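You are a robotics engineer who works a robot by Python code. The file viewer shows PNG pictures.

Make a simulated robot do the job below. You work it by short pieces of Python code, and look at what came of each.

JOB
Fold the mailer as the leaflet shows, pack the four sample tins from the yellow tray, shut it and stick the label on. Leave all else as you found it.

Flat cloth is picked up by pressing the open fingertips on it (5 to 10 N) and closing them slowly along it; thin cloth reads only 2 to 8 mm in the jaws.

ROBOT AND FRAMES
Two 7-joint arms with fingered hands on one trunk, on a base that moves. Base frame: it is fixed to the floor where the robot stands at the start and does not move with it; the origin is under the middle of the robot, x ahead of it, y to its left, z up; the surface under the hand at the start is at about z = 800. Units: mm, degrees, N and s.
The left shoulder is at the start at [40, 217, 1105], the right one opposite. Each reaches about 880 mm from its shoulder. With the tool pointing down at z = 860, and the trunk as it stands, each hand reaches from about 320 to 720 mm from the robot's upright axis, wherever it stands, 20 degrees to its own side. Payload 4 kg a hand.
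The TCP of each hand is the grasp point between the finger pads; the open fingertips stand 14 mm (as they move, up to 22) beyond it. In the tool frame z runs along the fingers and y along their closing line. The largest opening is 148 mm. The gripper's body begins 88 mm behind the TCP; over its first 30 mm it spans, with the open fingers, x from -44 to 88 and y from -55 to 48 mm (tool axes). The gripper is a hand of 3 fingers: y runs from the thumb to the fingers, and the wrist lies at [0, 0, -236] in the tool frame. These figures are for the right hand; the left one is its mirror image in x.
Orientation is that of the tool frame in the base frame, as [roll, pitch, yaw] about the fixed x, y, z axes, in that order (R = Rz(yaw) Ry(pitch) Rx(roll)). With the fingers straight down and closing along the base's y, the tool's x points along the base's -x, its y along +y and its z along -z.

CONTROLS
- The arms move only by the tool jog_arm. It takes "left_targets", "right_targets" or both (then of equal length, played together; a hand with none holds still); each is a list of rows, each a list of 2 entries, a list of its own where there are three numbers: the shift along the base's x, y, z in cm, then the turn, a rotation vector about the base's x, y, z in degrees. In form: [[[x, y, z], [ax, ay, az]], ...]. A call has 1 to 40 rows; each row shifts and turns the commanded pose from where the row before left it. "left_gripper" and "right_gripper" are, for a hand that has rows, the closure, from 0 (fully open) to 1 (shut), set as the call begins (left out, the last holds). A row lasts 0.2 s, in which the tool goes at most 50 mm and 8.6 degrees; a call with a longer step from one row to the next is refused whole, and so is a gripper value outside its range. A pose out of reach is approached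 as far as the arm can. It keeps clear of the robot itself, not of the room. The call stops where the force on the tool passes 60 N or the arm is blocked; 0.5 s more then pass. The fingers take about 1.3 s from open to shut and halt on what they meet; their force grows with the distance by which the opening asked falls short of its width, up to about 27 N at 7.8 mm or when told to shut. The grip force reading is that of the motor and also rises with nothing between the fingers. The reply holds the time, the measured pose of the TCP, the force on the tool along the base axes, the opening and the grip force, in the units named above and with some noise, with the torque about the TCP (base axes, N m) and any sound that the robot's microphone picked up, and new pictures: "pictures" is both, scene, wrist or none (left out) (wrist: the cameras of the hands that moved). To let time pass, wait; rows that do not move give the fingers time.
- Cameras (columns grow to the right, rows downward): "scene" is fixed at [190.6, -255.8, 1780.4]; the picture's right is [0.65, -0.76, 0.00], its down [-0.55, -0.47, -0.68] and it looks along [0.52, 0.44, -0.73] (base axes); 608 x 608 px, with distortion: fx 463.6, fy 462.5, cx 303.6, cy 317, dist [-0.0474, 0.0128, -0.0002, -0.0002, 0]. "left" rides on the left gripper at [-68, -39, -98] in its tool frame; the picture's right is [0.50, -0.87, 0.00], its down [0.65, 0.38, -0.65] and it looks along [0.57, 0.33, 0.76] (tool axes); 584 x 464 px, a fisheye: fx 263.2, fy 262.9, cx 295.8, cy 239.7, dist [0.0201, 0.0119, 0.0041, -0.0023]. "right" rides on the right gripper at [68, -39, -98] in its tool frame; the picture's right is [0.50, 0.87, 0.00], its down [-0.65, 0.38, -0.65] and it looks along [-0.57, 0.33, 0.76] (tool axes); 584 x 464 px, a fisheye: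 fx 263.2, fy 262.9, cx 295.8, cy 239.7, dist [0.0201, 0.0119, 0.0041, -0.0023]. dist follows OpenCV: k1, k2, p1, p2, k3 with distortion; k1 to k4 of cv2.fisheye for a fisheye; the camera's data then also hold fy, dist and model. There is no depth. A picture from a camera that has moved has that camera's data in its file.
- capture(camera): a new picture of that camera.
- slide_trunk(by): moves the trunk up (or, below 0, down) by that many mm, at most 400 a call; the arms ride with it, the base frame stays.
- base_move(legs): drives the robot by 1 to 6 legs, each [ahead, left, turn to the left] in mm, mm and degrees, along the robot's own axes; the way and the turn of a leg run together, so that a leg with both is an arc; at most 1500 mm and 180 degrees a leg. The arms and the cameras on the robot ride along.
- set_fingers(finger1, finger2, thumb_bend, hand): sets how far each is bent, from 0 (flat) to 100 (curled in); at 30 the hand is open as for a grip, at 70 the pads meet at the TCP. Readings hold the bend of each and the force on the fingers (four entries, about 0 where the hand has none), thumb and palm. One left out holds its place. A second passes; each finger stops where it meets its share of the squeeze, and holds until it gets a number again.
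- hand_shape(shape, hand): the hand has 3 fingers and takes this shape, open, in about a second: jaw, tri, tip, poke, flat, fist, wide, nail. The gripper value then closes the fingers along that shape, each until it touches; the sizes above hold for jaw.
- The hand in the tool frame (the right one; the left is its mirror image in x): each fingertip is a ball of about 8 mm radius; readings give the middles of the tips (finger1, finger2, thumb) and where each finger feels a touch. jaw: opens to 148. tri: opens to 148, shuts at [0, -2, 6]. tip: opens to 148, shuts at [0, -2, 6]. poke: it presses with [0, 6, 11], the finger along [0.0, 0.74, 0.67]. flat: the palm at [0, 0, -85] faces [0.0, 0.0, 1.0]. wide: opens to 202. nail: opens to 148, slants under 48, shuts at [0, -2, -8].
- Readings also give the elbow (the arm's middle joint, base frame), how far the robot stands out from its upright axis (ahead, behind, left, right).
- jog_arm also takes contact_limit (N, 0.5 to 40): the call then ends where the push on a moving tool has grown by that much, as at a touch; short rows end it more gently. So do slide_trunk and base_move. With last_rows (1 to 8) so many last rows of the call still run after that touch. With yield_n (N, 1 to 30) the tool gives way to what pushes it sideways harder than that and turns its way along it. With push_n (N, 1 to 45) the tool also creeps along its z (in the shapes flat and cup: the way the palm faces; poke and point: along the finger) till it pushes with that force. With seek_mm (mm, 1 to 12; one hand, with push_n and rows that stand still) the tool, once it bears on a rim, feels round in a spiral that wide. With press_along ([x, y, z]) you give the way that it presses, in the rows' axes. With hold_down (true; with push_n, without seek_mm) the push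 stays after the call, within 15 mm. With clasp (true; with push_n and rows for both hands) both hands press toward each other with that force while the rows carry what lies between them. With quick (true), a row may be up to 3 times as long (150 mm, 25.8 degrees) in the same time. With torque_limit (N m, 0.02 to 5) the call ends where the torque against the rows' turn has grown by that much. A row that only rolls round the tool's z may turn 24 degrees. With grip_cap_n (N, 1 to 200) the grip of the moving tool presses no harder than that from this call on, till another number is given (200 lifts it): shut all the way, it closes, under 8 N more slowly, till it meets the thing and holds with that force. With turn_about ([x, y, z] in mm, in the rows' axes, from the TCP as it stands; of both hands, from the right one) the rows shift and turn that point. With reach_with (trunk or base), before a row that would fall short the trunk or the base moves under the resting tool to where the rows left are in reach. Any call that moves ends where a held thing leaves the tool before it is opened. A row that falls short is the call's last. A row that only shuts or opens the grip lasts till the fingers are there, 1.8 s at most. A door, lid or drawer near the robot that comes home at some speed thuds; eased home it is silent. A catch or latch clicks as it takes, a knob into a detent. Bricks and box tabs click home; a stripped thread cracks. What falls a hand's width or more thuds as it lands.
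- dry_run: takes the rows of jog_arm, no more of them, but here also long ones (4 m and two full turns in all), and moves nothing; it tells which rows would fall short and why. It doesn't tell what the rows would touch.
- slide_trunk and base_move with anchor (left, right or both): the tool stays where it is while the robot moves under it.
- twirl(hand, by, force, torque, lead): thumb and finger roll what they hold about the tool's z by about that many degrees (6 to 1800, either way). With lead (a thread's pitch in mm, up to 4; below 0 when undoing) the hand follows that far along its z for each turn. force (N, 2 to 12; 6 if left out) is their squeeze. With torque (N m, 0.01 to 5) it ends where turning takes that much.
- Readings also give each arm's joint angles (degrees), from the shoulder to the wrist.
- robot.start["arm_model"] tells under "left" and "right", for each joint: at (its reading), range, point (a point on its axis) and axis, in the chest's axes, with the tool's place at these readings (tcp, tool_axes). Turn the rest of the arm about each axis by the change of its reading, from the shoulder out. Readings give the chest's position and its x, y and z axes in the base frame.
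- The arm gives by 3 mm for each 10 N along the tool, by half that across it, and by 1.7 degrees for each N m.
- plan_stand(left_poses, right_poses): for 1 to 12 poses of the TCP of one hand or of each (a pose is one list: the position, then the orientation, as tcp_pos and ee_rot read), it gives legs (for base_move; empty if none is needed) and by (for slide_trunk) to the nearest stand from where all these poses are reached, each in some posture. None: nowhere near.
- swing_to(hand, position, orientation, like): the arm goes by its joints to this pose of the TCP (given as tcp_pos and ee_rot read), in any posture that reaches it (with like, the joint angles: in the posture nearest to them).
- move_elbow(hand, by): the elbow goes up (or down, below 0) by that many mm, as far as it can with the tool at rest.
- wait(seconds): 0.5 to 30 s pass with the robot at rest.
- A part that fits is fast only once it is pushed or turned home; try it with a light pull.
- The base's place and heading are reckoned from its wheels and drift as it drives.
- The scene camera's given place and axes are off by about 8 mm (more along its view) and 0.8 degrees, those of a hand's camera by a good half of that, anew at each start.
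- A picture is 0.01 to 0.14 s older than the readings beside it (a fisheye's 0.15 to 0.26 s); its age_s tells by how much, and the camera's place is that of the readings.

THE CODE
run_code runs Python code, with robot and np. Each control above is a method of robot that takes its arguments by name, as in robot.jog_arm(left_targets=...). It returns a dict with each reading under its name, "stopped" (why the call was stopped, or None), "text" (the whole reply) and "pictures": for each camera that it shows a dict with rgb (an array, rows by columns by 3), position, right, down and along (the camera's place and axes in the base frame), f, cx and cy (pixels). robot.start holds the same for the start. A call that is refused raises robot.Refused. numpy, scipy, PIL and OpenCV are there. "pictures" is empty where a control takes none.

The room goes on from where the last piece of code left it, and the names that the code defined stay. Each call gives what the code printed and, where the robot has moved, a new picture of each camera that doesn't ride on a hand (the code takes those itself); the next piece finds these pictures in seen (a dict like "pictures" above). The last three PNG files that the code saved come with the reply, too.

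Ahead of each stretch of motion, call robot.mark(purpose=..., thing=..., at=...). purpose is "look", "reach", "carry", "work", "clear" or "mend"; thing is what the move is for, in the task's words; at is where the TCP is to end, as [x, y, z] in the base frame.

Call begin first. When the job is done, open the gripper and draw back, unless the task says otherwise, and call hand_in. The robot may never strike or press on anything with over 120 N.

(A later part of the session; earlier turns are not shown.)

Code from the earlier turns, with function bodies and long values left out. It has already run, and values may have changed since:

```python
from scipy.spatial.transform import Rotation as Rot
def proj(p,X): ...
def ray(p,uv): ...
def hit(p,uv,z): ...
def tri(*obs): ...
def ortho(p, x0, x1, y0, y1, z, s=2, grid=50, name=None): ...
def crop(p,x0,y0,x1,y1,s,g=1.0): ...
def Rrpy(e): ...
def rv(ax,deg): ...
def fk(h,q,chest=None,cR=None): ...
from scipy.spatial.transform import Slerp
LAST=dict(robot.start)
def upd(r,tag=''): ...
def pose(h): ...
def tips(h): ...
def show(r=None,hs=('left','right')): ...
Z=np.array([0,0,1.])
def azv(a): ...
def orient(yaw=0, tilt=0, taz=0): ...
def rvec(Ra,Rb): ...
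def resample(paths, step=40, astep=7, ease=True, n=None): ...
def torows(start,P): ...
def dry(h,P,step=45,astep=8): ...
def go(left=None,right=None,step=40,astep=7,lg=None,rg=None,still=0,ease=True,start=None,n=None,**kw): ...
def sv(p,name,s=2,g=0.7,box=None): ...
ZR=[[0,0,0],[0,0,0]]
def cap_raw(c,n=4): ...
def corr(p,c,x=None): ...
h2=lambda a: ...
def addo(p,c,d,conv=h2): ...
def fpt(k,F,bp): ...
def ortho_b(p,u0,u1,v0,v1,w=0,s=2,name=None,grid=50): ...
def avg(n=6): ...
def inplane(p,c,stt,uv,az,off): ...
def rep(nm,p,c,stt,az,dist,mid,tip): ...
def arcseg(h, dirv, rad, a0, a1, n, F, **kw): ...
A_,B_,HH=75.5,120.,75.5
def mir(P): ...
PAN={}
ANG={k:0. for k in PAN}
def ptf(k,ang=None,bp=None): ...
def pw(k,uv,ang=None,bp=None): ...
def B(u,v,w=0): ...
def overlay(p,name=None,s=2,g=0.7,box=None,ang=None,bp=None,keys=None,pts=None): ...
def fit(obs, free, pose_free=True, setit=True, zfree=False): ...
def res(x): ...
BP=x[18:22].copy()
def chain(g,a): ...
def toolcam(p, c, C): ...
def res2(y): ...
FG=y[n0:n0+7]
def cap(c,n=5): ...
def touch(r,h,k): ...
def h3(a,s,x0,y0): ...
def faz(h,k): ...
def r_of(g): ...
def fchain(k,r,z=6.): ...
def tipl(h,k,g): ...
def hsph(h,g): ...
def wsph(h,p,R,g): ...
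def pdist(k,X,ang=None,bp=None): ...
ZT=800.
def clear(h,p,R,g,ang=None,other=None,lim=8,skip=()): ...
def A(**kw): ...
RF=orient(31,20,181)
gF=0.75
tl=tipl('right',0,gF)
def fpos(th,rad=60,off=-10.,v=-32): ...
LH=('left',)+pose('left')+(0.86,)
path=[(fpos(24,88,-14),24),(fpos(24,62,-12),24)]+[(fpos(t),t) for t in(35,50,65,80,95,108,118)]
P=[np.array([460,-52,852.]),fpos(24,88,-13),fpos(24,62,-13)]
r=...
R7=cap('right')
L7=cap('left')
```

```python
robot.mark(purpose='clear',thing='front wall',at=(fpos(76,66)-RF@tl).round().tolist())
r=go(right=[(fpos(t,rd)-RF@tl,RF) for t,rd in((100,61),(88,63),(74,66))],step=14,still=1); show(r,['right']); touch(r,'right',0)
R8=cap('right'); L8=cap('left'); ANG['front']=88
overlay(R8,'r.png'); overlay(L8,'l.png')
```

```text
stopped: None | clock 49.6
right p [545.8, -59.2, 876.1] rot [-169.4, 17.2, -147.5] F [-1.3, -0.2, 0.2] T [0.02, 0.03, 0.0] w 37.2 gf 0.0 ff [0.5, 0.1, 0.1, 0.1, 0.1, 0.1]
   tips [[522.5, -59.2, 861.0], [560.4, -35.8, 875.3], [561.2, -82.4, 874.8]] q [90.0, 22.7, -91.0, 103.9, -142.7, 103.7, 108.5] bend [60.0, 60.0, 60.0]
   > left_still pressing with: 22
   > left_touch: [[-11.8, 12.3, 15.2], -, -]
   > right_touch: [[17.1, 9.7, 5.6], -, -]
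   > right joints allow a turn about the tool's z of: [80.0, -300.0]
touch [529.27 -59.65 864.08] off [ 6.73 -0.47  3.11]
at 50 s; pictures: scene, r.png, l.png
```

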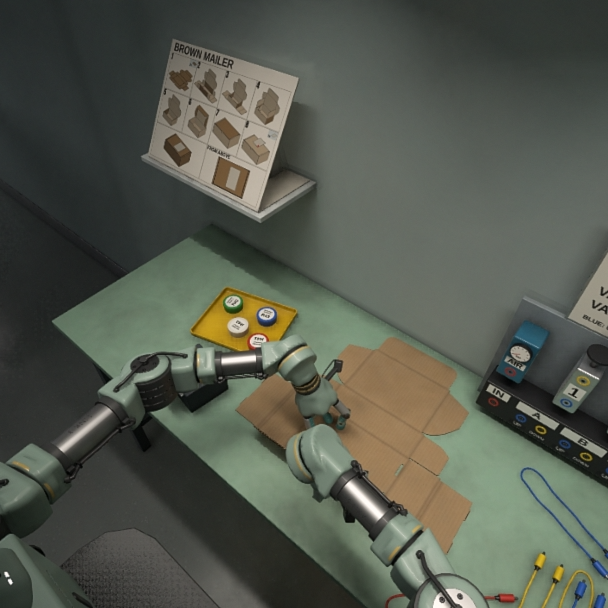

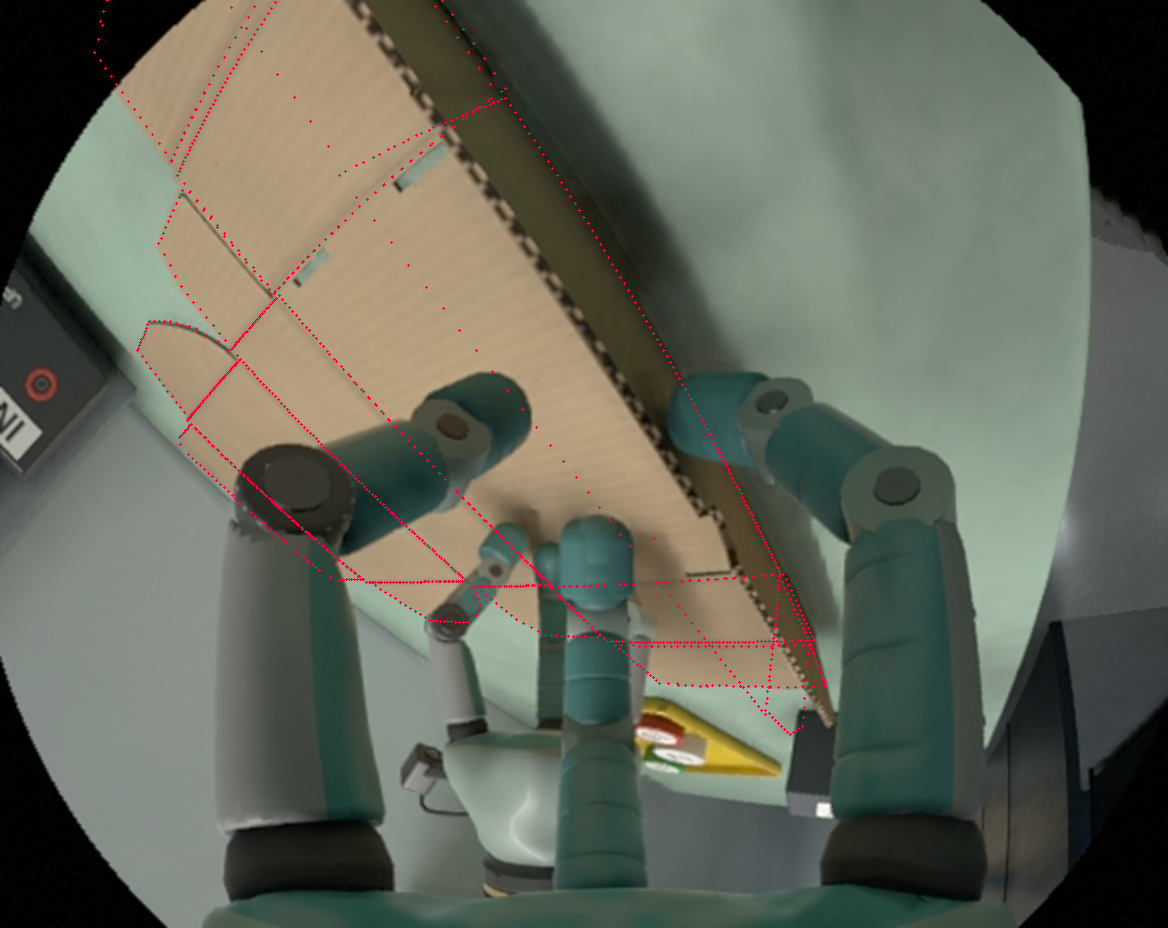

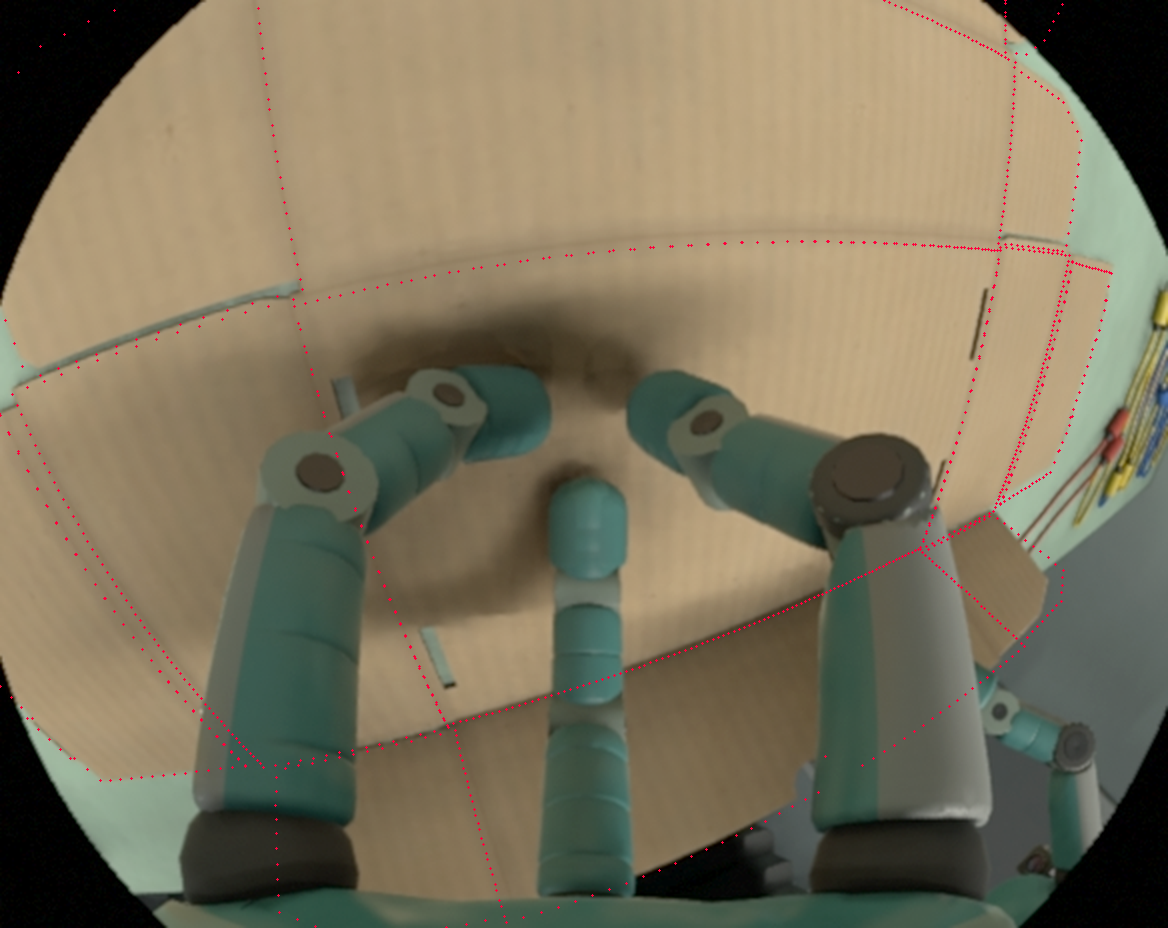

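```python
robot.mark(purpose='work',thing='set the crease of the front wall',at=(fpos(121)-RF@tl).round().tolist())
r=go(right=[(fpos(t,rd)-RF@tl,RF) for t,rd in((88,62),(100,61),(110,60),(121,60))],step=14,still=1); show(r,['right']); touch(r,'right',0)
for dt in(0.5,0.5,1,2,4):
    r=upd(robot.wait(seconds=dt)); print(r['clock'],r['right_mean force'],r['right_finger forces'][0],r['right_tcp_pos'])
```

```text
stopped: None | clock 51.2
right p [595.9, -56.2, 874.3] rot [-169.9, 17.3, -147.4] F [-3.2, -0.6, 1.7] T [0.03, 0.12, -0.02] w 38.4 gf 0.1 ff [3.8, 0.1, 0.0, 0.0, 0.1, 0.2]
   tips [[570.1, -57.0, 859.0], [610.4, -32.7, 873.6], [611.4, -79.3, 872.8]] q [89.3, 19.9, -90.2, 91.2, -140.2, 99.6, 100.8] bend [59.0, 60.0, 60.0]
   > left_still pressing with: 22
   > left_touch: [[-11.8, 12.4, 15.3], -, -]
   > right_touch: [[22.6, 16.4, 15.8], -, -]
   > right joints allow a turn about the tool's z of: [90.0, -290.0]
touch [575.13 -53.6  849.98] off [ 5.    3.41 -9.  ]
51.9 [-3.86, -0.17, 1.09] 3.7 [593.9, -58.0, 873.0]
52.4 [-3.82, -0.07, 0.22] 3.6 [594.1, -57.7, 873.0]
53.4 [-3.63, -0.43, 0.27] 3.4 [594.2, -57.6, 873.0]
55.4 [-3.15, -0.37, 0.69] 3.2 [596.9, -56.5, 873.6]
59.4 [-2.13, -0.25, 2.12] 3.2 [597.3, -58.1, 875.0]
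at 59 s; pictures: scene
```

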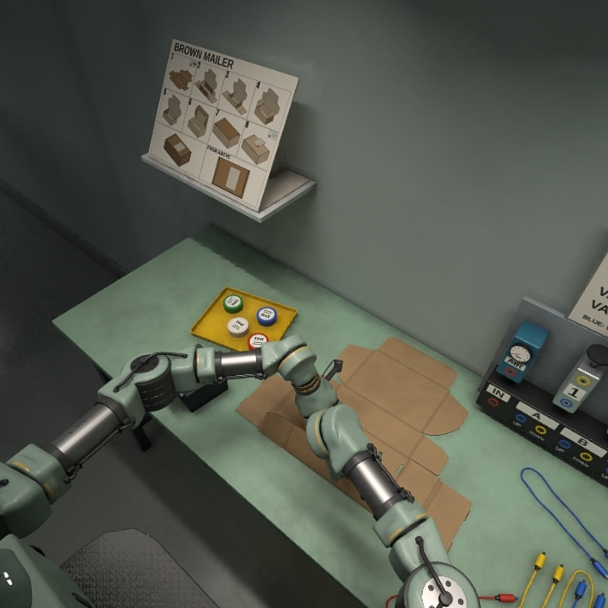

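```python
r=upd(robot.jog_arm(right_targets=[[[0.2,0,-0.15],[0,0,0]]]*2+[ZR]*2)); show(r); touch(r,'right',0)
for dt in(2,4,6):
    r=upd(robot.wait(seconds=dt)); print(r['clock'],r['right_mean force'],r['right_finger forces'][0],r['right_tcp_pos'],r['left_finger forces'])
R9=cap('right'); ANG['front']=125; overlay(R9,'r.png')
```

```text
stopped: None | clock 60.3
left p [654.7, 40.3, 821.4] rot [-157.9, -2.5, -151.0] F [5.8, 0.6, 21.3] T [0.21, -0.24, -0.04] w 21.2 gf 0.2 ff [21.0, 0.1, 0.0, 0.0, 0.1, 0.0]
   tips [[664.6, 52.7, 811.6], [637.2, 38.0, 813.3], [664.9, 23.4, 823.3]] q [79.3, 16.6, -79.8, 61.0, -117.4, 83.7, -42.7] bend [64.0, 64.0, 64.0]
right p [599.1, -57.5, 870.8] rot [-169.9, 17.2, -147.3] F [-1.5, -0.2, 2.8] T [0.01, 0.1, 0.0] w 37.2 gf 0.1 ff [3.3, 0.1, 0.0, 0.0, 0.0, 0.1]
   tips [[577.6, -58.1, 855.9], [613.5, -34.0, 870.1], [614.6, -80.6, 869.3]] q [89.0, 19.7, -90.2, 90.0, -140.2, 98.9, 100.3] bend [60.0, 60.0, 60.0]
   > left_mean force: [6.34, 0.19, 21.46]
   > left_still pressing with: 22
   > left_touch: [[-11.9, 11.9, 14.7], -, -]
   > right_mean force: [-1.9, 0.25, 2.89]
   > right_touch: [[20.6, 16.0, 15.4], -, -]
   > right joints allow a turn about the tool's z of: [90.0, -290.0]
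touch [579.96 -54.28 847.54] off [ 2.37  3.8  -8.35]
62.3 [-1.68, 0.36, 2.1] 2.8 [599.0, -57.4, 870.9] [21.0, 0.0, 0.0, 0.1, 0.0, 0.1]
66.3 [-2.27, 0.09, 1.74] 2.7 [598.9, -57.6, 870.4] [20.6, 0.0, 0.0, 0.0, 0.0, 0.0]
72.3 [-2.67, -0.18, 1.08] 3.0 [598.9, -57.7, 870.7] [21.6, 0.1, 0.1, 0.1, 0.0, 0.1]
at 72 s; pictures: scene, r.png
```

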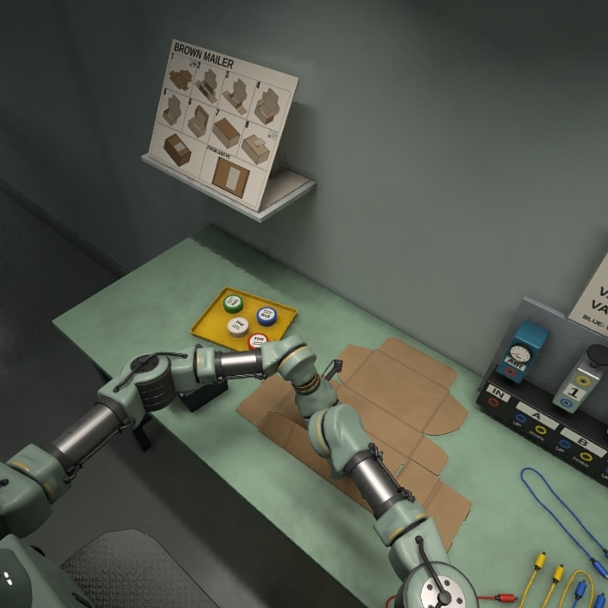

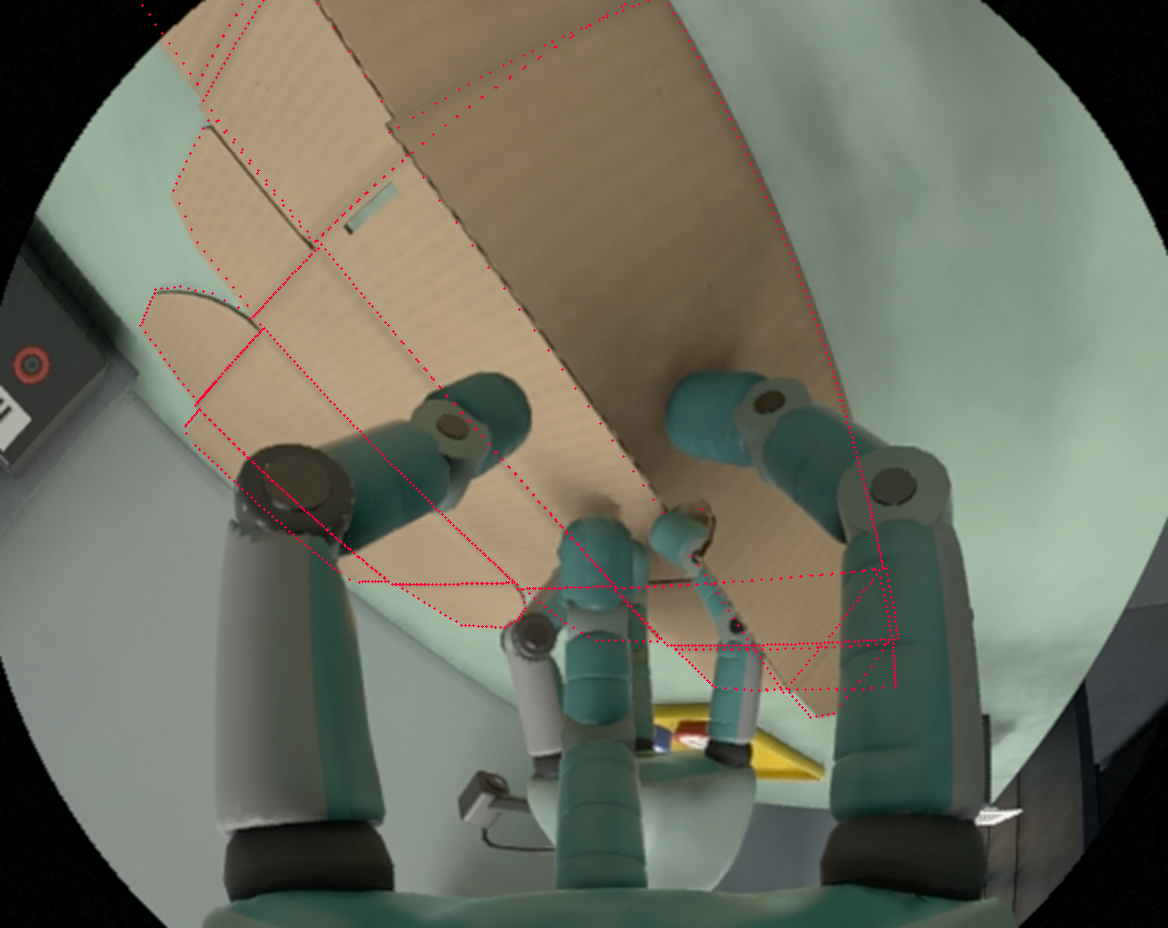

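```python
ANG['front']=80
def boxR(): return rv(Z,BP[2])
def cage(th,wing,lid,u,v,beta,az,rho,g,off=-10):
    a=A(back=th,wingR=wing,lid=lid)
    q=pw('wingR' if v<-109.5 else 'lid',(u,v,off),a)
    R=boxR()@rv([0,-1,0],rho)@orient(az-150,beta,az)
    return q-R@tipl('right',0,g),R,g,a
RH1=boxR()@orient(-30); LH=('left',B(-18,30,14),RH1,0.05)
K=[(0,25,0,222,-185,45,250,0,0.35,-12),(0,25,0,222,-150,45,250,0,0.35),(12,45,5,218,-140,55,252,8,0.35),(25,35,8,205,-125,62,255,20,0.35),(40,30,8,195,-105,70,260,35,0.4),(60,25,8,190,-100,76,265,55,0.45),(85,25,8,185,-100,80,268,78,0.5),
   (110,25,8,185,-100,85,270,100,0.55),(125,25,8,185,-100,88,270,112,0.6),(140,25,8,185,-100,90,270,125,0.6)]
PP=[]
for k in K:
    p,R,g,a=cage(*k); PP.append((p,R)); print(k[0],p.round(),'wrist',(p-236*R[:,2]).round(),clear('right',p,R,g,a,LH if k[0]<90 else None,lim=6),clear(*LH,a,skip=['base']) if k[0]<90 else '')
D=np.array([180,0,0.])
RN=boxR()@orient(85,18,235)
print(dry('right',[(np.array([590,-70,930.]),RF),(B(225,-175,20)-D,RN)]))
s=pose('right'); Q=[(np.array([590,-70,930.]),RF),(B(225,-175,20)-D,RN)]+[(p-D,R) for p,R in PP]
print(robot.dry_run(right_targets=torows(s,Q))['text'])
```

```text
0 [ 864. -168.  867.] wrist [ 810. -326. 1034.] ['wingR/f0T 6'] ['table/f0T 2']
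0 [ 863. -136.  854.] wrist [ 810. -294. 1021.] ['wingR/f0m -4', 'table/f0T 2'] ['table/f0T 2']
12 [ 839. -131.  901.] wrist [ 766. -317. 1027.] ['wingR/f0T -0'] ['table/f0T 2']
25 [ 804. -127.  915.] wrist [ 721. -331. 1001.] ['wingR/f0T -0'] ['table/f0T 2']
40 [ 771. -114.  920.] wrist [ 698. -334.  964.] ['lid/f0d -1', 'wingR/f0d -0'] ['table/f0T 2']
60 [ 726. -116.  928.] wrist [ 673. -345.  945.] ['lid/f0T 0', 'wingR/f0d 1', 'HAND f1T/cam 25'] ['table/f0T 2']
85 [ 674. -121.  921.] wrist [ 638. -354.  922.] ['lid/f0T -0', 'wingR/f0d 2'] ['back/f0T 8', 'table/f0T 2']
110 [ 630. -127.  900.] wrist [ 615. -362.  897.] ['lid/f0T 0', 'wingR/f0d 3'] 
125 [ 610. -129.  881.] wrist [ 608. -365.  878.] ['lid/f0T -0', 'wingR/f2p -3'] 
140 [ 592. -131.  855.] wrist [ 598. -367.  855.] ['base/f1m -5', 'front/f2m 3', 'lid/f0T -0', 'earFR/f2m -4', 'outR/f1p -10', 'stripR/f1p 3', 'inR/f1p 6', 'wingR/f2p -7', 'table/f1p -16'] 
every row is in reach
right fingertips at the last pose, as now bent (base frame): [[663.0, -212.0, 807.0], [665.0, -168.0, 819.0], [703.0, -193.0, 819.0]]
every row is in reach
right fingertips at the last pose, as now bent (base frame): [[434.0, -124.0, 870.0], [414.0, -124.0, 828.0], [388.0, -125.0, 866.0]]
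at 72 s; pictures: scene
```

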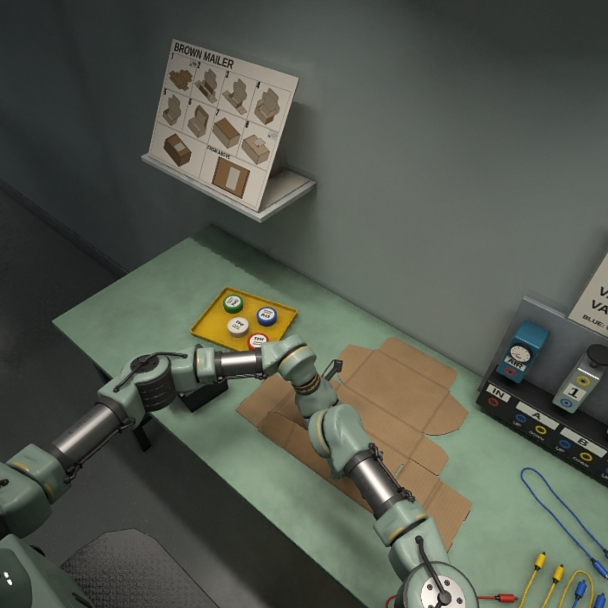

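```python
robot.mark(purpose='clear',thing='front wall',at=(fpos(80,92)-RF@tl).round().tolist())
r=go(right=[(fpos(t,rd)-RF@tl,RF) for t,rd in((105,61),(88,66),(78,78),(80,98))],step=20); show(r,['right'])
R10=cap('right',3); L10=cap('left',3)
robot.mark(purpose='reach',thing="lid's right flap; floor of the mailer",at=[845,-200,850])
pl,Rl=pose('left'); pH=B(-18,30,14)
sl=Slerp([0,1],Rot.from_matrix([Rl,RH1])); sr=Slerp([0,1],Rot.from_matrix([RF,RN]))
Lp=[(pl+[0,0,22],Rl),(np.array([632,25,852.]),sl(0.5).as_matrix()),(pH+[0,0,28],RH1)]
Rp=[(np.array([575,-85,915.]),sr(0.1).as_matrix()),(np.array([615,-145,905.]),sr(0.5).as_matrix()),(np.array([675,-198,850.]),RN)]
for (a,b),g in zip(zip(Lp,Rp),(0.8,0.4,0.05)): print(clear('left',*a,g,other=('right',)+b+(0.8,)),clear('right',*b,0.8))
overlay(R10,'r.png'); overlay(L10,'l.png')
```

```text
stopped: None | clock 73.8
right p [548.7, -57.3, 910.3] rot [-169.9, 17.3, -147.3] F [0.1, -0.2, -0.3] T [-0.01, -0.04, 0.0] w 38.1 gf 0.0 ff [0.0, 0.1, 0.0, 0.0, 0.0, 0.0]
   tips [[525.5, -56.7, 897.0], [563.1, -33.8, 909.6], [564.2, -80.4, 908.8]] q [93.5, 22.5, -89.3, 102.8, -139.7, 105.8, 106.0] bend [60.0, 60.0, 60.0]
   > left_still pressing with: 22
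   > left_touch: [[-12.1, 11.9, 14.6], -, -]
   > right joints allow a turn about the tool's z of: [80.0, -300.0]
[] []
[] []
[] []
at 74 s; pictures: scene, r.png, l.png
```

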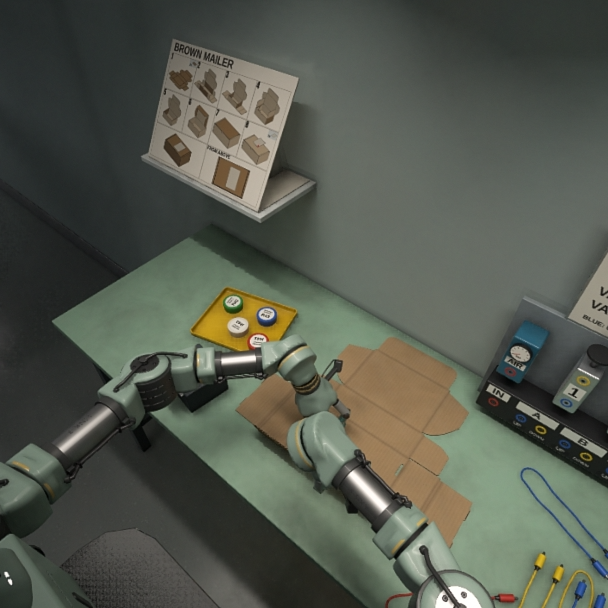

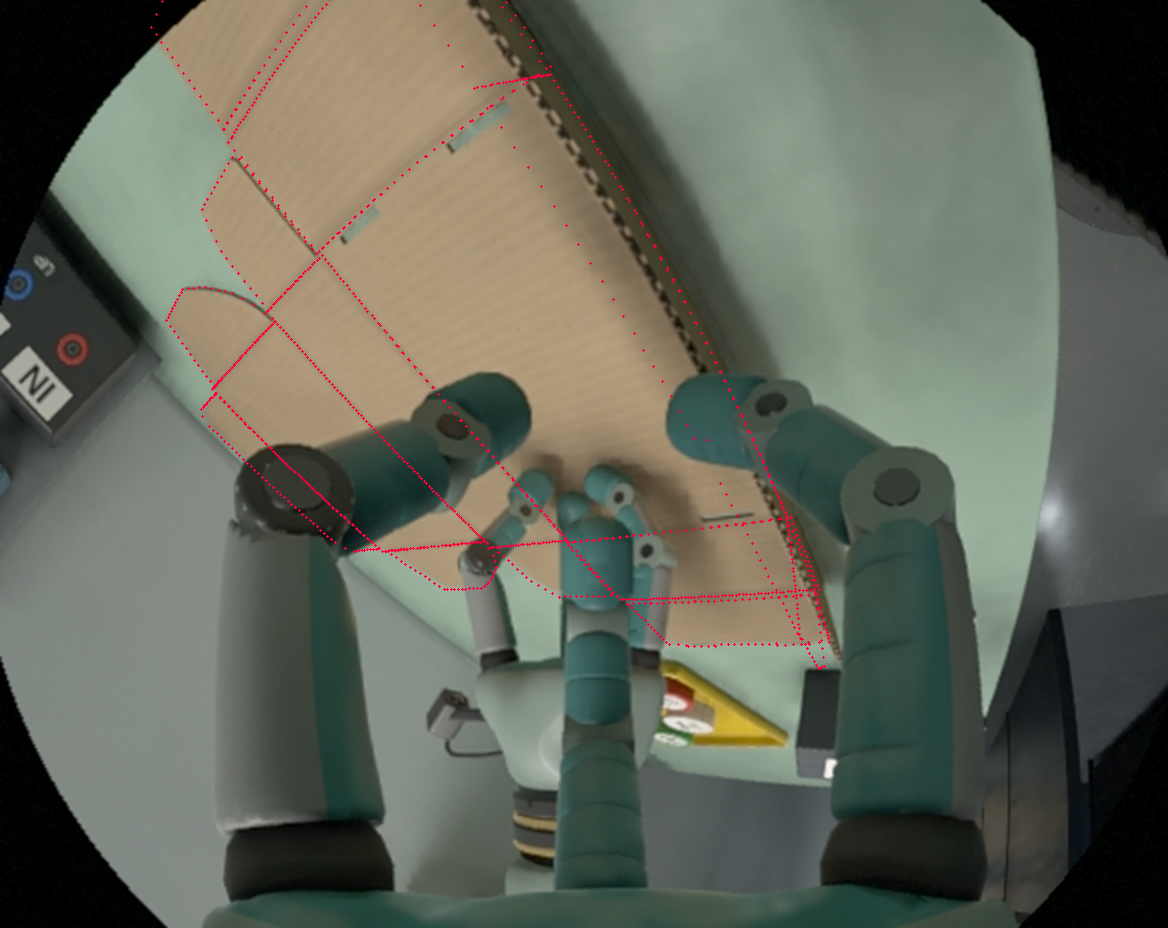

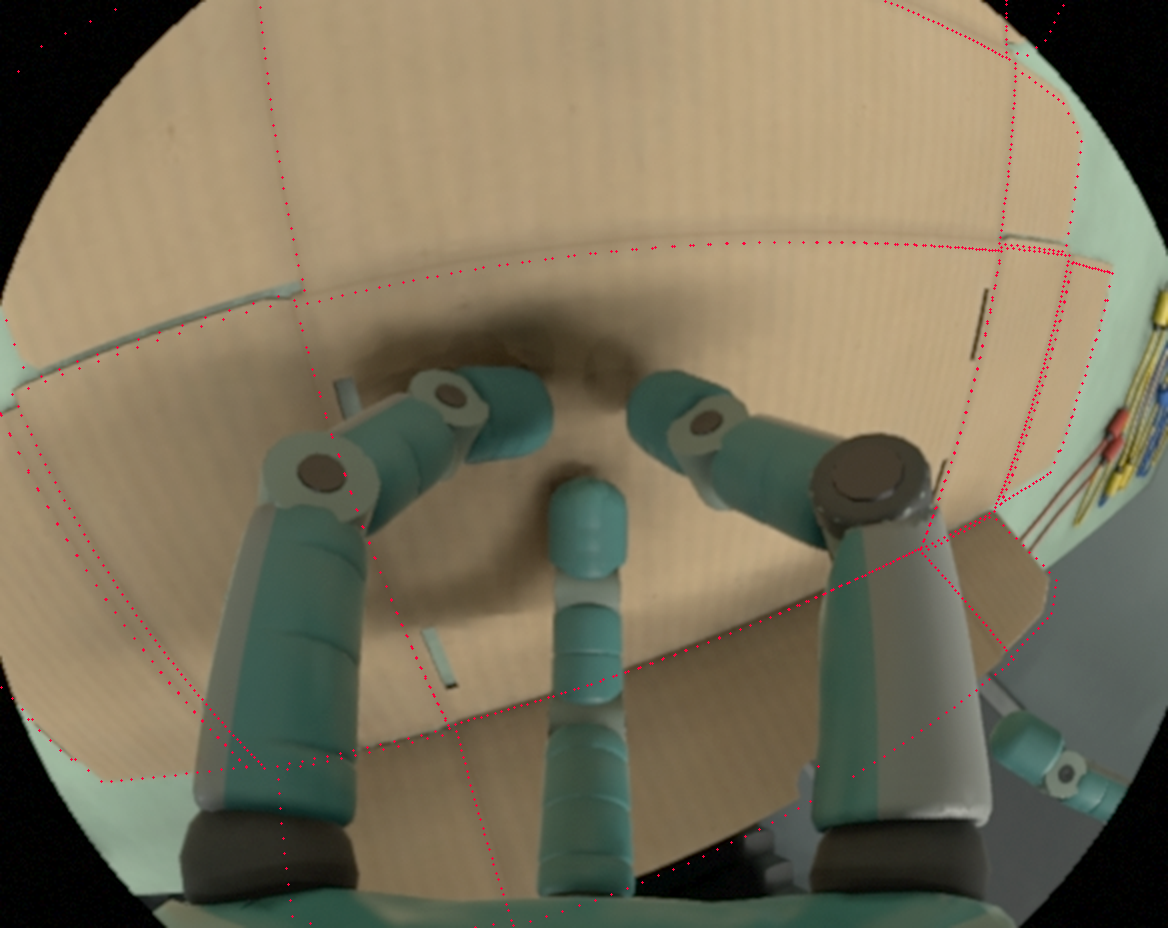

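```python
fit([(R10,'front',(-149,-117.5),h2((524,76))),(R10,'earFL',(-133.5,190),h2((841,657))),(L10,'earFR',(-133.5,-190),h2((1048,578)))],['front'],False)
r=go(left=Lp,right=Rp,lg=0.05,rg=0.84,step=35); show(r)
Sa=cap('scene',3)
r=upd(robot.base_move(legs=[[180,0,0]],anchor='left')); show(r); print(LAST['robot x, y, heading'],LAST['stands out'],LAST['chest position'])
R11=cap('right'); L11=cap('left'); S11=cap('scene')
overlay(R11,'r.png'); overlay(L11,'l.png')
```

```text
BP [625.81 -24.28   1.43 802.  ] {'front': np.float64(70.7)} res [9.5 2.3 5.5]
stopped: None | clock 76.7
left p [603.3, 5.3, 830.5] rot [179.2, -1.2, 152.1] F [0.5, 0.3, 1.0] T [0.02, 0.0, 0.02] w 141.8 gf 0.0 ff [0.1, 0.1, 0.0, 0.1, 0.0, 0.0]
   tips [[680.9, 8.4, 822.9], [562.7, 71.7, 825.9], [566.3, -65.1, 823.4]] q [90.9, 1.9, -100.3, 54.3, -114.5, 100.3, -97.0] bend [32.0, 32.0, 31.0]
right p [675.9, -199.4, 848.6] rot [-170.4, 15.7, -92.1] F [-0.6, -0.4, 0.6] T [0.04, 0.02, 0.02] w 22.5 gf 0.0 ff [0.0, 0.0, 0.0, 0.0, 0.0, 0.0]
   tips [[667.0, -213.5, 837.1], [668.3, -180.5, 845.6], [696.7, -199.4, 845.5]] q [86.9, 29.6, -88.9, 59.1, -108.5, 85.0, 6.9] bend [64.0, 64.0, 64.0]
   > left joints allow a turn about the tool's z of: [70.0, -290.0]
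   > right joints allow a turn about the tool's z of: [170.0, -180.0]
stopped: None | clock 81.0
left p [602.3, 4.7, 830.3] rot [179.2, -1.1, 152.2] F [-0.6, 0.4, 0.5] T [0.01, 0.03, 0.0] w 141.8 gf 0.0 ff [0.0, 0.0, 0.1, 0.0, 0.1, 0.0]
   tips [[679.9, 8.0, 822.9], [561.6, 71.0, 825.5], [565.5, -65.8, 823.2]] q [90.3, 14.3, -96.8, 106.7, -122.9, 102.0, -57.0] bend [32.0, 32.0, 31.0]
right p [856.9, -199.1, 850.1] rot [-170.3, 15.7, -92.1] F [0.6, 0.3, 0.1] T [0.02, 0.0, -0.01] w 22.5 gf 0.0 ff [0.1, 0.0, 0.0, 0.0, 0.0, 0.0]
   tips [[848.0, -213.2, 838.5], [849.3, -180.2, 847.1], [877.7, -199.1, 847.1]] q [87.0, 29.7, -88.9, 59.5, -108.6, 85.1, 7.1] bend [64.0, 64.0, 64.0]
[182.5, -4.0, -0.2] [731.0, 276.0, 332.0, 439.0] [186.2, -1.0, 1102.2]
at 81 s; pictures: scene, r.png, l.png
```

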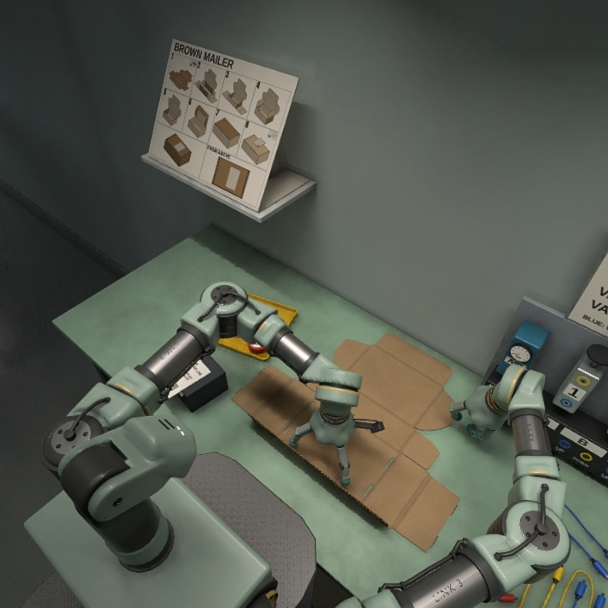

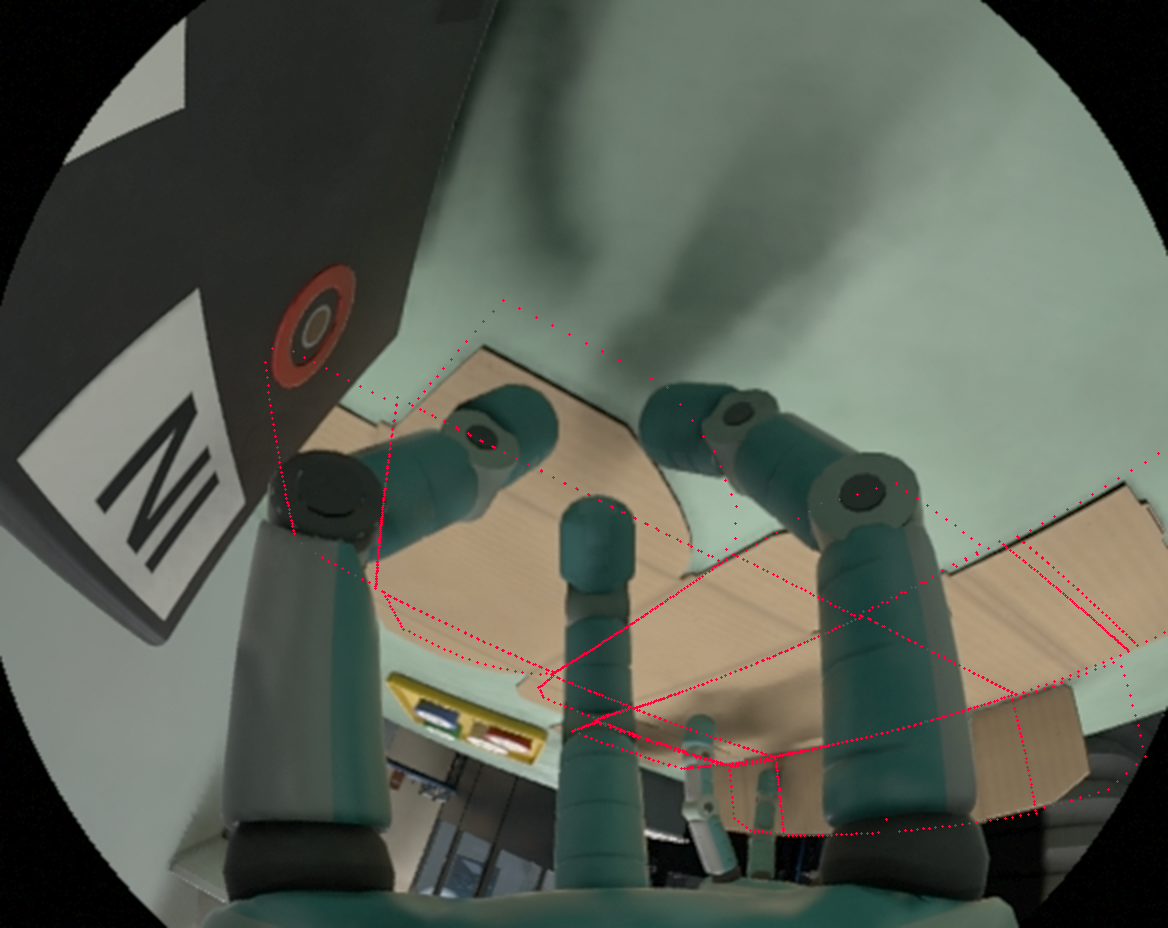

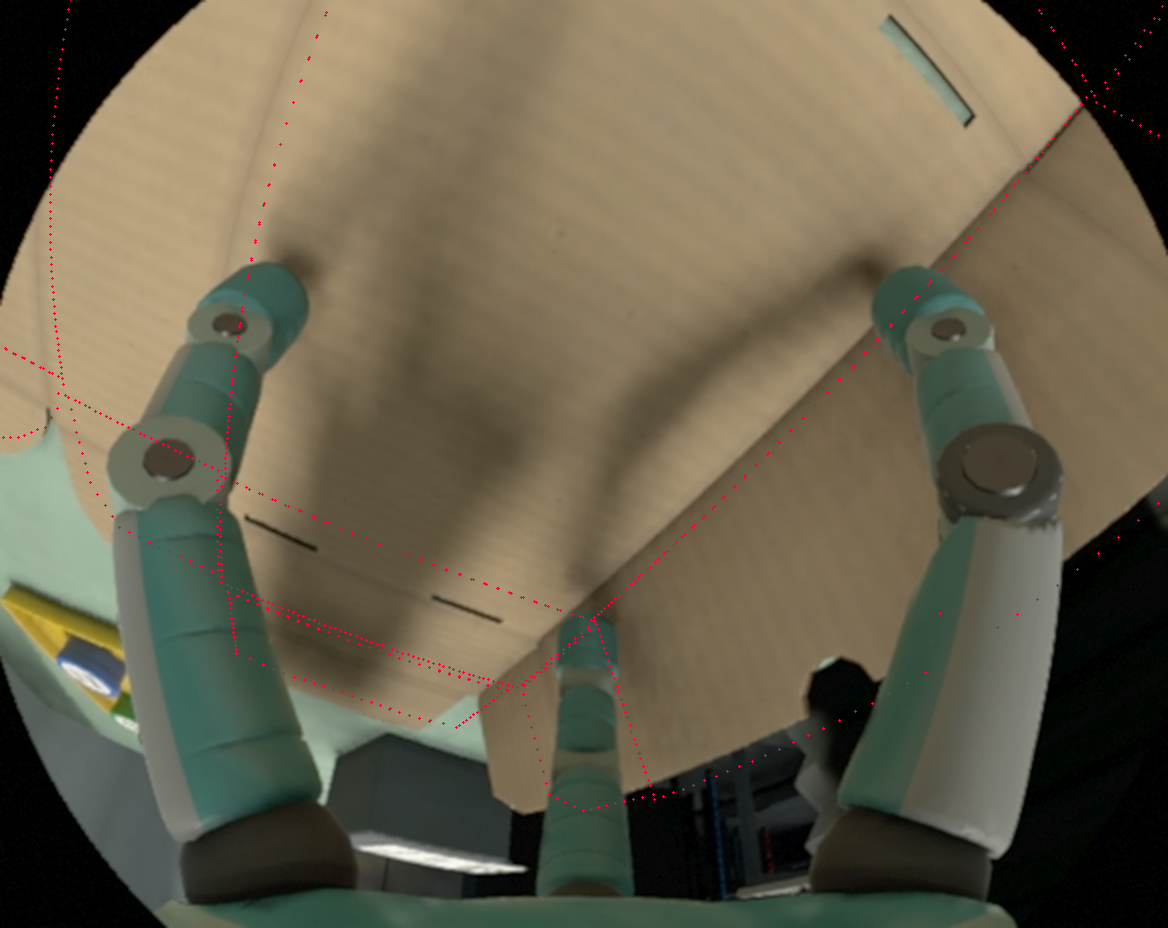

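```python
BP[1]+=20
fit([(L11,'base',(-40.4,-114.2),h2((926,70))),(L11,'base',(-77.9,-119.6),h2((1027,170))),(L11,'base',(40.4,114.2),h2((281,532))),(L11,'base',(-40.4,114.2),h2((466,608))),(L11,'base',(153.2,112.1),h2((49,412))),
     (L11,'earFL',(-133.5,190),h2((494,793))),(L11,'earFL',(-146.3,165),h2((526,813))),(L11,'front',(-151.2,10.3),h2((809,715))),
     (R11,'wingR',(272,-175),h2((483,348))),(R11,'wingR',(216,-175),h2((627,427))),(R11,'base',(153.2,-112.1),h2((683,578))),(R11,'inR',(70.2,-275),h2((1125,487))),(R11,'earFR',(-133.5,-190),h2((1089,773)))],['front'])
overlay(R11,'r.png'); overlay(S11,'s.png',2.5,0.8,(150,270,608,608))
for z in(700,800,850,900,950): print(z,hit(S11,(133,528),z),hit(S11,(215,452),z),hit(S11,(315,570),z))
print('panel corner',hit(R11,h2((398,330)),800),tri((R11,h2((316,326))),(S11,(493.3,402.3))),tri((R11,h2((160,645))),(S11,(487,375))))
```

```text
BP [632.03   3.74  -0.32 802.  ] {'front': np.float64(71.1)} res [0.8 1.6 2.5 2.3 2.5 3.9 2.7 4.8 2.1 2.6 1.6 3.9 2.2]
700 [220.14 255.96 700.  ] [466.12 251.1  700.  ] [ 415.4  -109.38  700.  ]
800 [217.79 208.7  800.  ] [440.88 204.29 800.  ] [ 394.88 -122.64  800.  ]
850 [216.62 185.07 850.  ] [428.26 180.88 850.  ] [ 384.62 -129.26  850.  ]
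900 [215.44 161.43 900.  ] [415.63 157.48 900.  ] [ 374.36 -135.89  900.  ]
950 [214.27 137.8  950.  ] [403.01 134.07 950.  ] [ 364.1  -142.52  950.  ]
panel corner [ 934.2  -158.13  800.  ] (array([ 914.82, -227.29,  872.88]), [np.float64(2.0072225854892642), np.float64(2.0071412182029214)]) (array([ 924.14, -186.42,  927.16]), [np.float64(2.846171172710515), np.float64(2.8461593732468673)])
at 81 s; pictures: r.png, s.png
```

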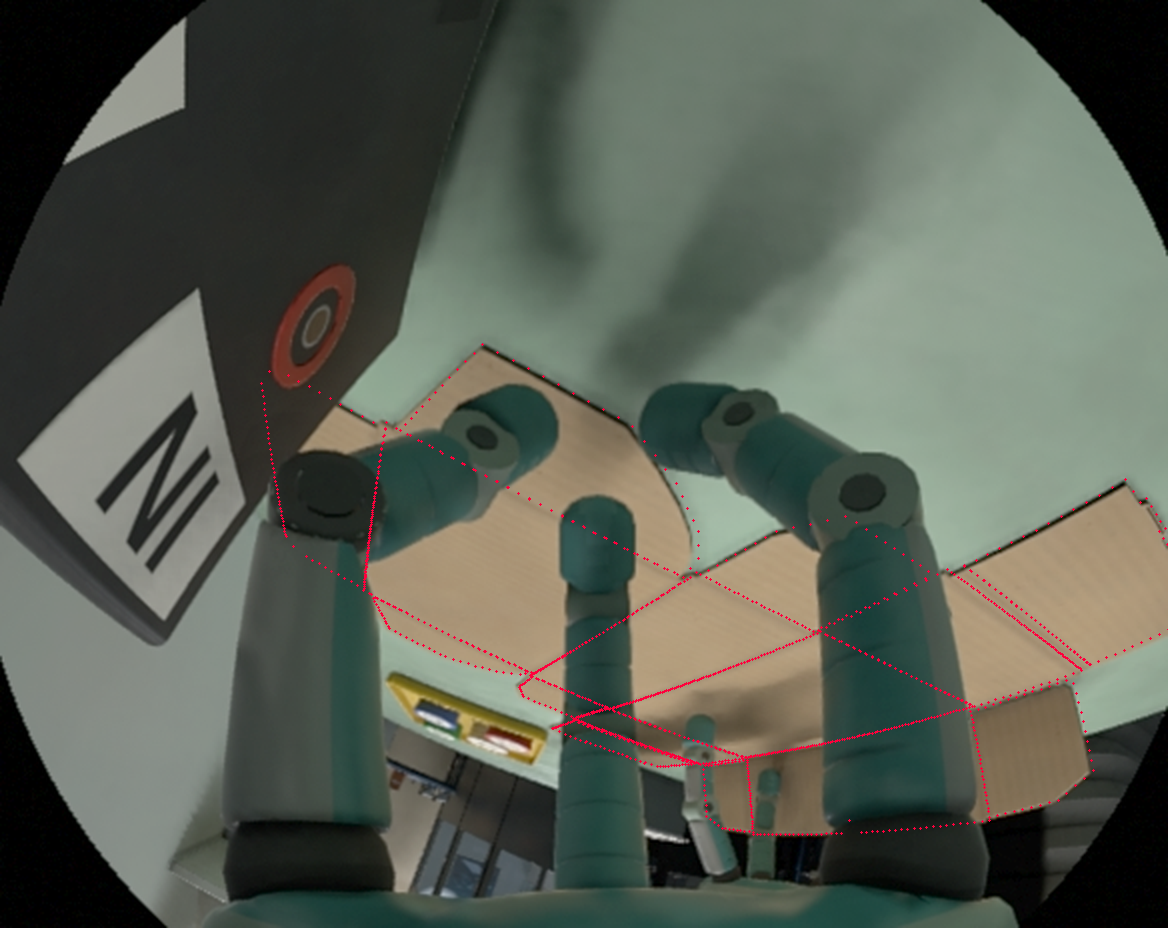

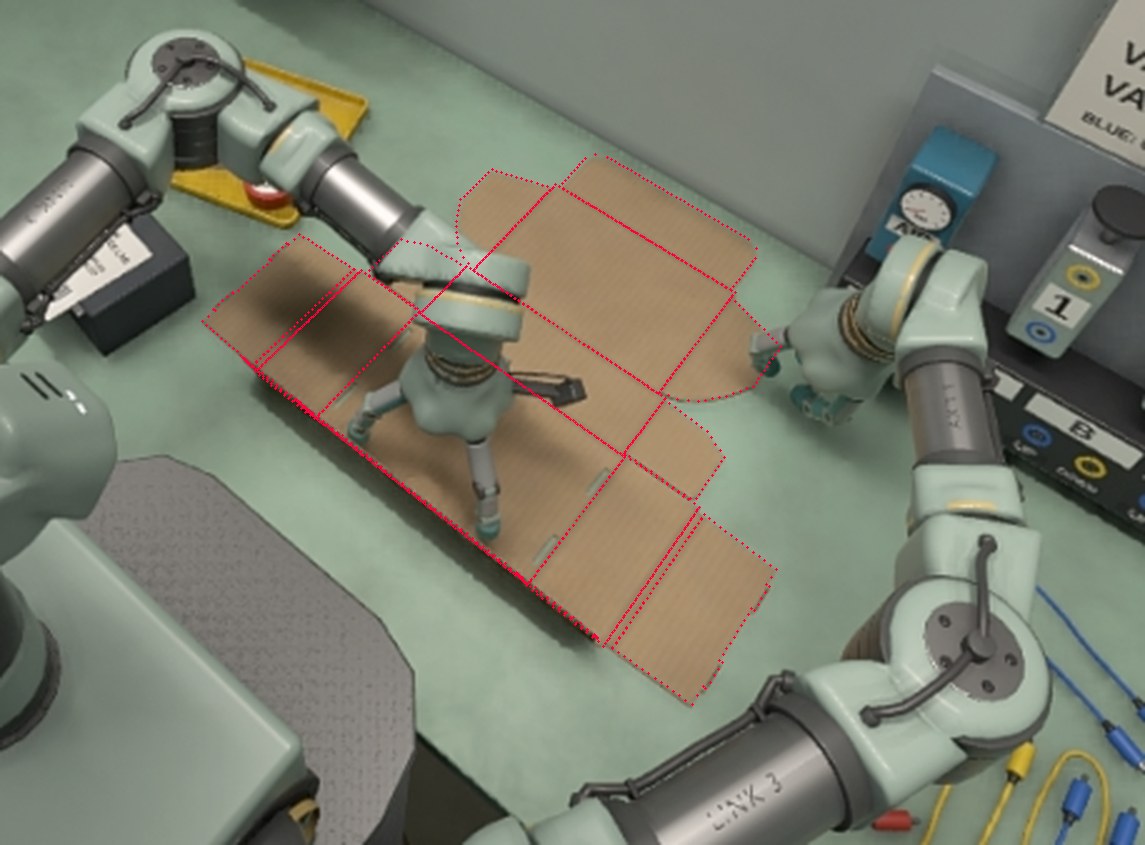

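```python
robot.mark(purpose='mend',thing='slide the mailer back from the tray and hold its floor',at=[589,0,816])
RH1=boxR()@orient(-30); pH=B(-17,28,17)
r=go(left=[(pH,RH1)],step=15); show(r,['left'])
r=upd(robot.jog_arm(left_targets=[ZR]*4,push_n=10,press_along=[0,0,-1])); show(r,['left'])
d=np.array([-2.5,-3.3,0])
r=upd(robot.jog_arm(left_targets=[[(d*w).tolist(),[0,0,0]] for w in(0.1,0.2,0.2,0.2,0.2,0.1)],push_n=12,press_along=[0,0,-1])); show(r,['left'])
r=upd(robot.jog_arm(left_targets=[ZR]*5,push_n=24,press_along=[0,0,-1],hold_down=True)); show(r)
R12=cap('right'); L12=cap('left'); S12=cap('scene'); BP[:2]+=d[:2]*10
overlay(R12,'r.png'); overlay(L12,'l.png')
```

```text
stopped: None | clock 82.7
left p [615.2, 33.4, 818.7] rot [-179.8, -0.3, 149.5] F [-0.9, -0.4, 0.5] T [0.0, -0.01, -0.02] w 141.8 gf 0.1 ff [0.0, 0.1, 0.1, 0.0, 0.0, 0.1]
   tips [[692.9, 32.8, 811.5], [577.7, 101.4, 812.3], [575.1, -35.4, 813.0]] q [89.5, 19.0, -97.9, 107.5, -123.1, 98.9, -62.0] bend [32.0, 32.0, 31.0]
   > left joints allow a turn about the tool's z of: [120.0, -260.0]
stopped: None | clock 84.1
left p [616.2, 31.4, 815.7] rot [179.8, 0.0, 149.4] F [-0.3, -1.6, 11.0] T [0.3, 0.15, 0.01] w 139.6 gf 0.1 ff [2.7, 6.7, 0.0, 0.0, 2.1, 0.0]
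   tips [[694.6, 30.8, 810.8], [577.5, 99.5, 810.0], [576.1, -36.2, 810.3]] q [89.3, 18.7, -98.5, 107.1, -123.7, 98.7, -62.0] bend [32.0, 32.0, 33.0]
   > left_mean force: [-0.19, -0.76, 8.08]
   > left_touch: [[-71.5, 39.7, 12.2], [72.0, 42.4, 13.0], [-1.4, -83.6, 12.2]]
   > right_mean force: [0.19, -0.01, 0.18]
   > left joints allow a turn about the tool's z of: [120.0, -260.0]
stopped: None | clock 85.9
left p [592.2, 1.2, 815.6] rot [-179.7, 0.2, 149.8] F [2.1, 2.4, 11.0] T [0.06, 0.16, 0.02] w 140.8 gf 0.0 ff [2.4, 4.3, 0.1, 0.1, 4.5, 0.1]
   tips [[672.2, -0.2, 809.9], [552.4, 69.9, 810.2], [551.9, -66.8, 810.1]] q [88.5, 14.5, -97.6, 109.0, -124.8, 99.3, -56.0] bend [32.0, 32.0, 32.0]
   > left_touch: [[-70.7, 42.5, 11.4], [71.6, 43.8, 12.3], [0.8, -83.1, 13.5]]
   > left joints allow a turn about the tool's z of: [120.0, -250.0]
stopped: None | clock 87.1
left p [593.1, 0.1, 815.7] rot [-179.9, 0.1, 149.5] F [3.0, 4.0, 24.5] T [0.11, 0.31, -0.1] w 141.7 gf 0.2 ff [5.1, 9.5, 0.0, 0.1, 9.0, 0.0]
   tips [[673.1, -0.0, 809.7], [553.6, 69.4, 809.6], [552.8, -67.6, 809.9]] q [88.6, 14.2, -97.7, 108.5, -124.6, 99.4, -56.3] bend [32.0, 31.0, 32.0]
right p [856.1, -197.9, 851.7] rot [-170.3, 15.7, -92.1] F [0.0, 0.9, -0.6] T [0.0, -0.01, 0.0] w 22.5 gf 0.0 ff [0.1, 0.0, 0.0, 0.1, 0.0, 0.0]
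   tips [[847.2, -212.0, 840.1], [848.5, -179.0, 848.7], [876.9, -197.9, 848.7]] q [86.9, 29.5, -88.9, 58.9, -108.5, 85.1, 6.8] bend [64.0, 64.0, 64.0]
   > left_mean force: [2.62, 3.61, 20.94]
   > left_still pressing with: 24
   > left_touch: [[-72.6, 41.8, 13.4], [72.8, 43.2, 12.7], [0.7, -84.7, 12.8]]
   > right_mean force: [0.24, 0.09, -0.01]
   > left joints allow a turn about the tool's z of: [120.0, -250.0]
at 87 s; pictures: scene, r.png, l.png
```

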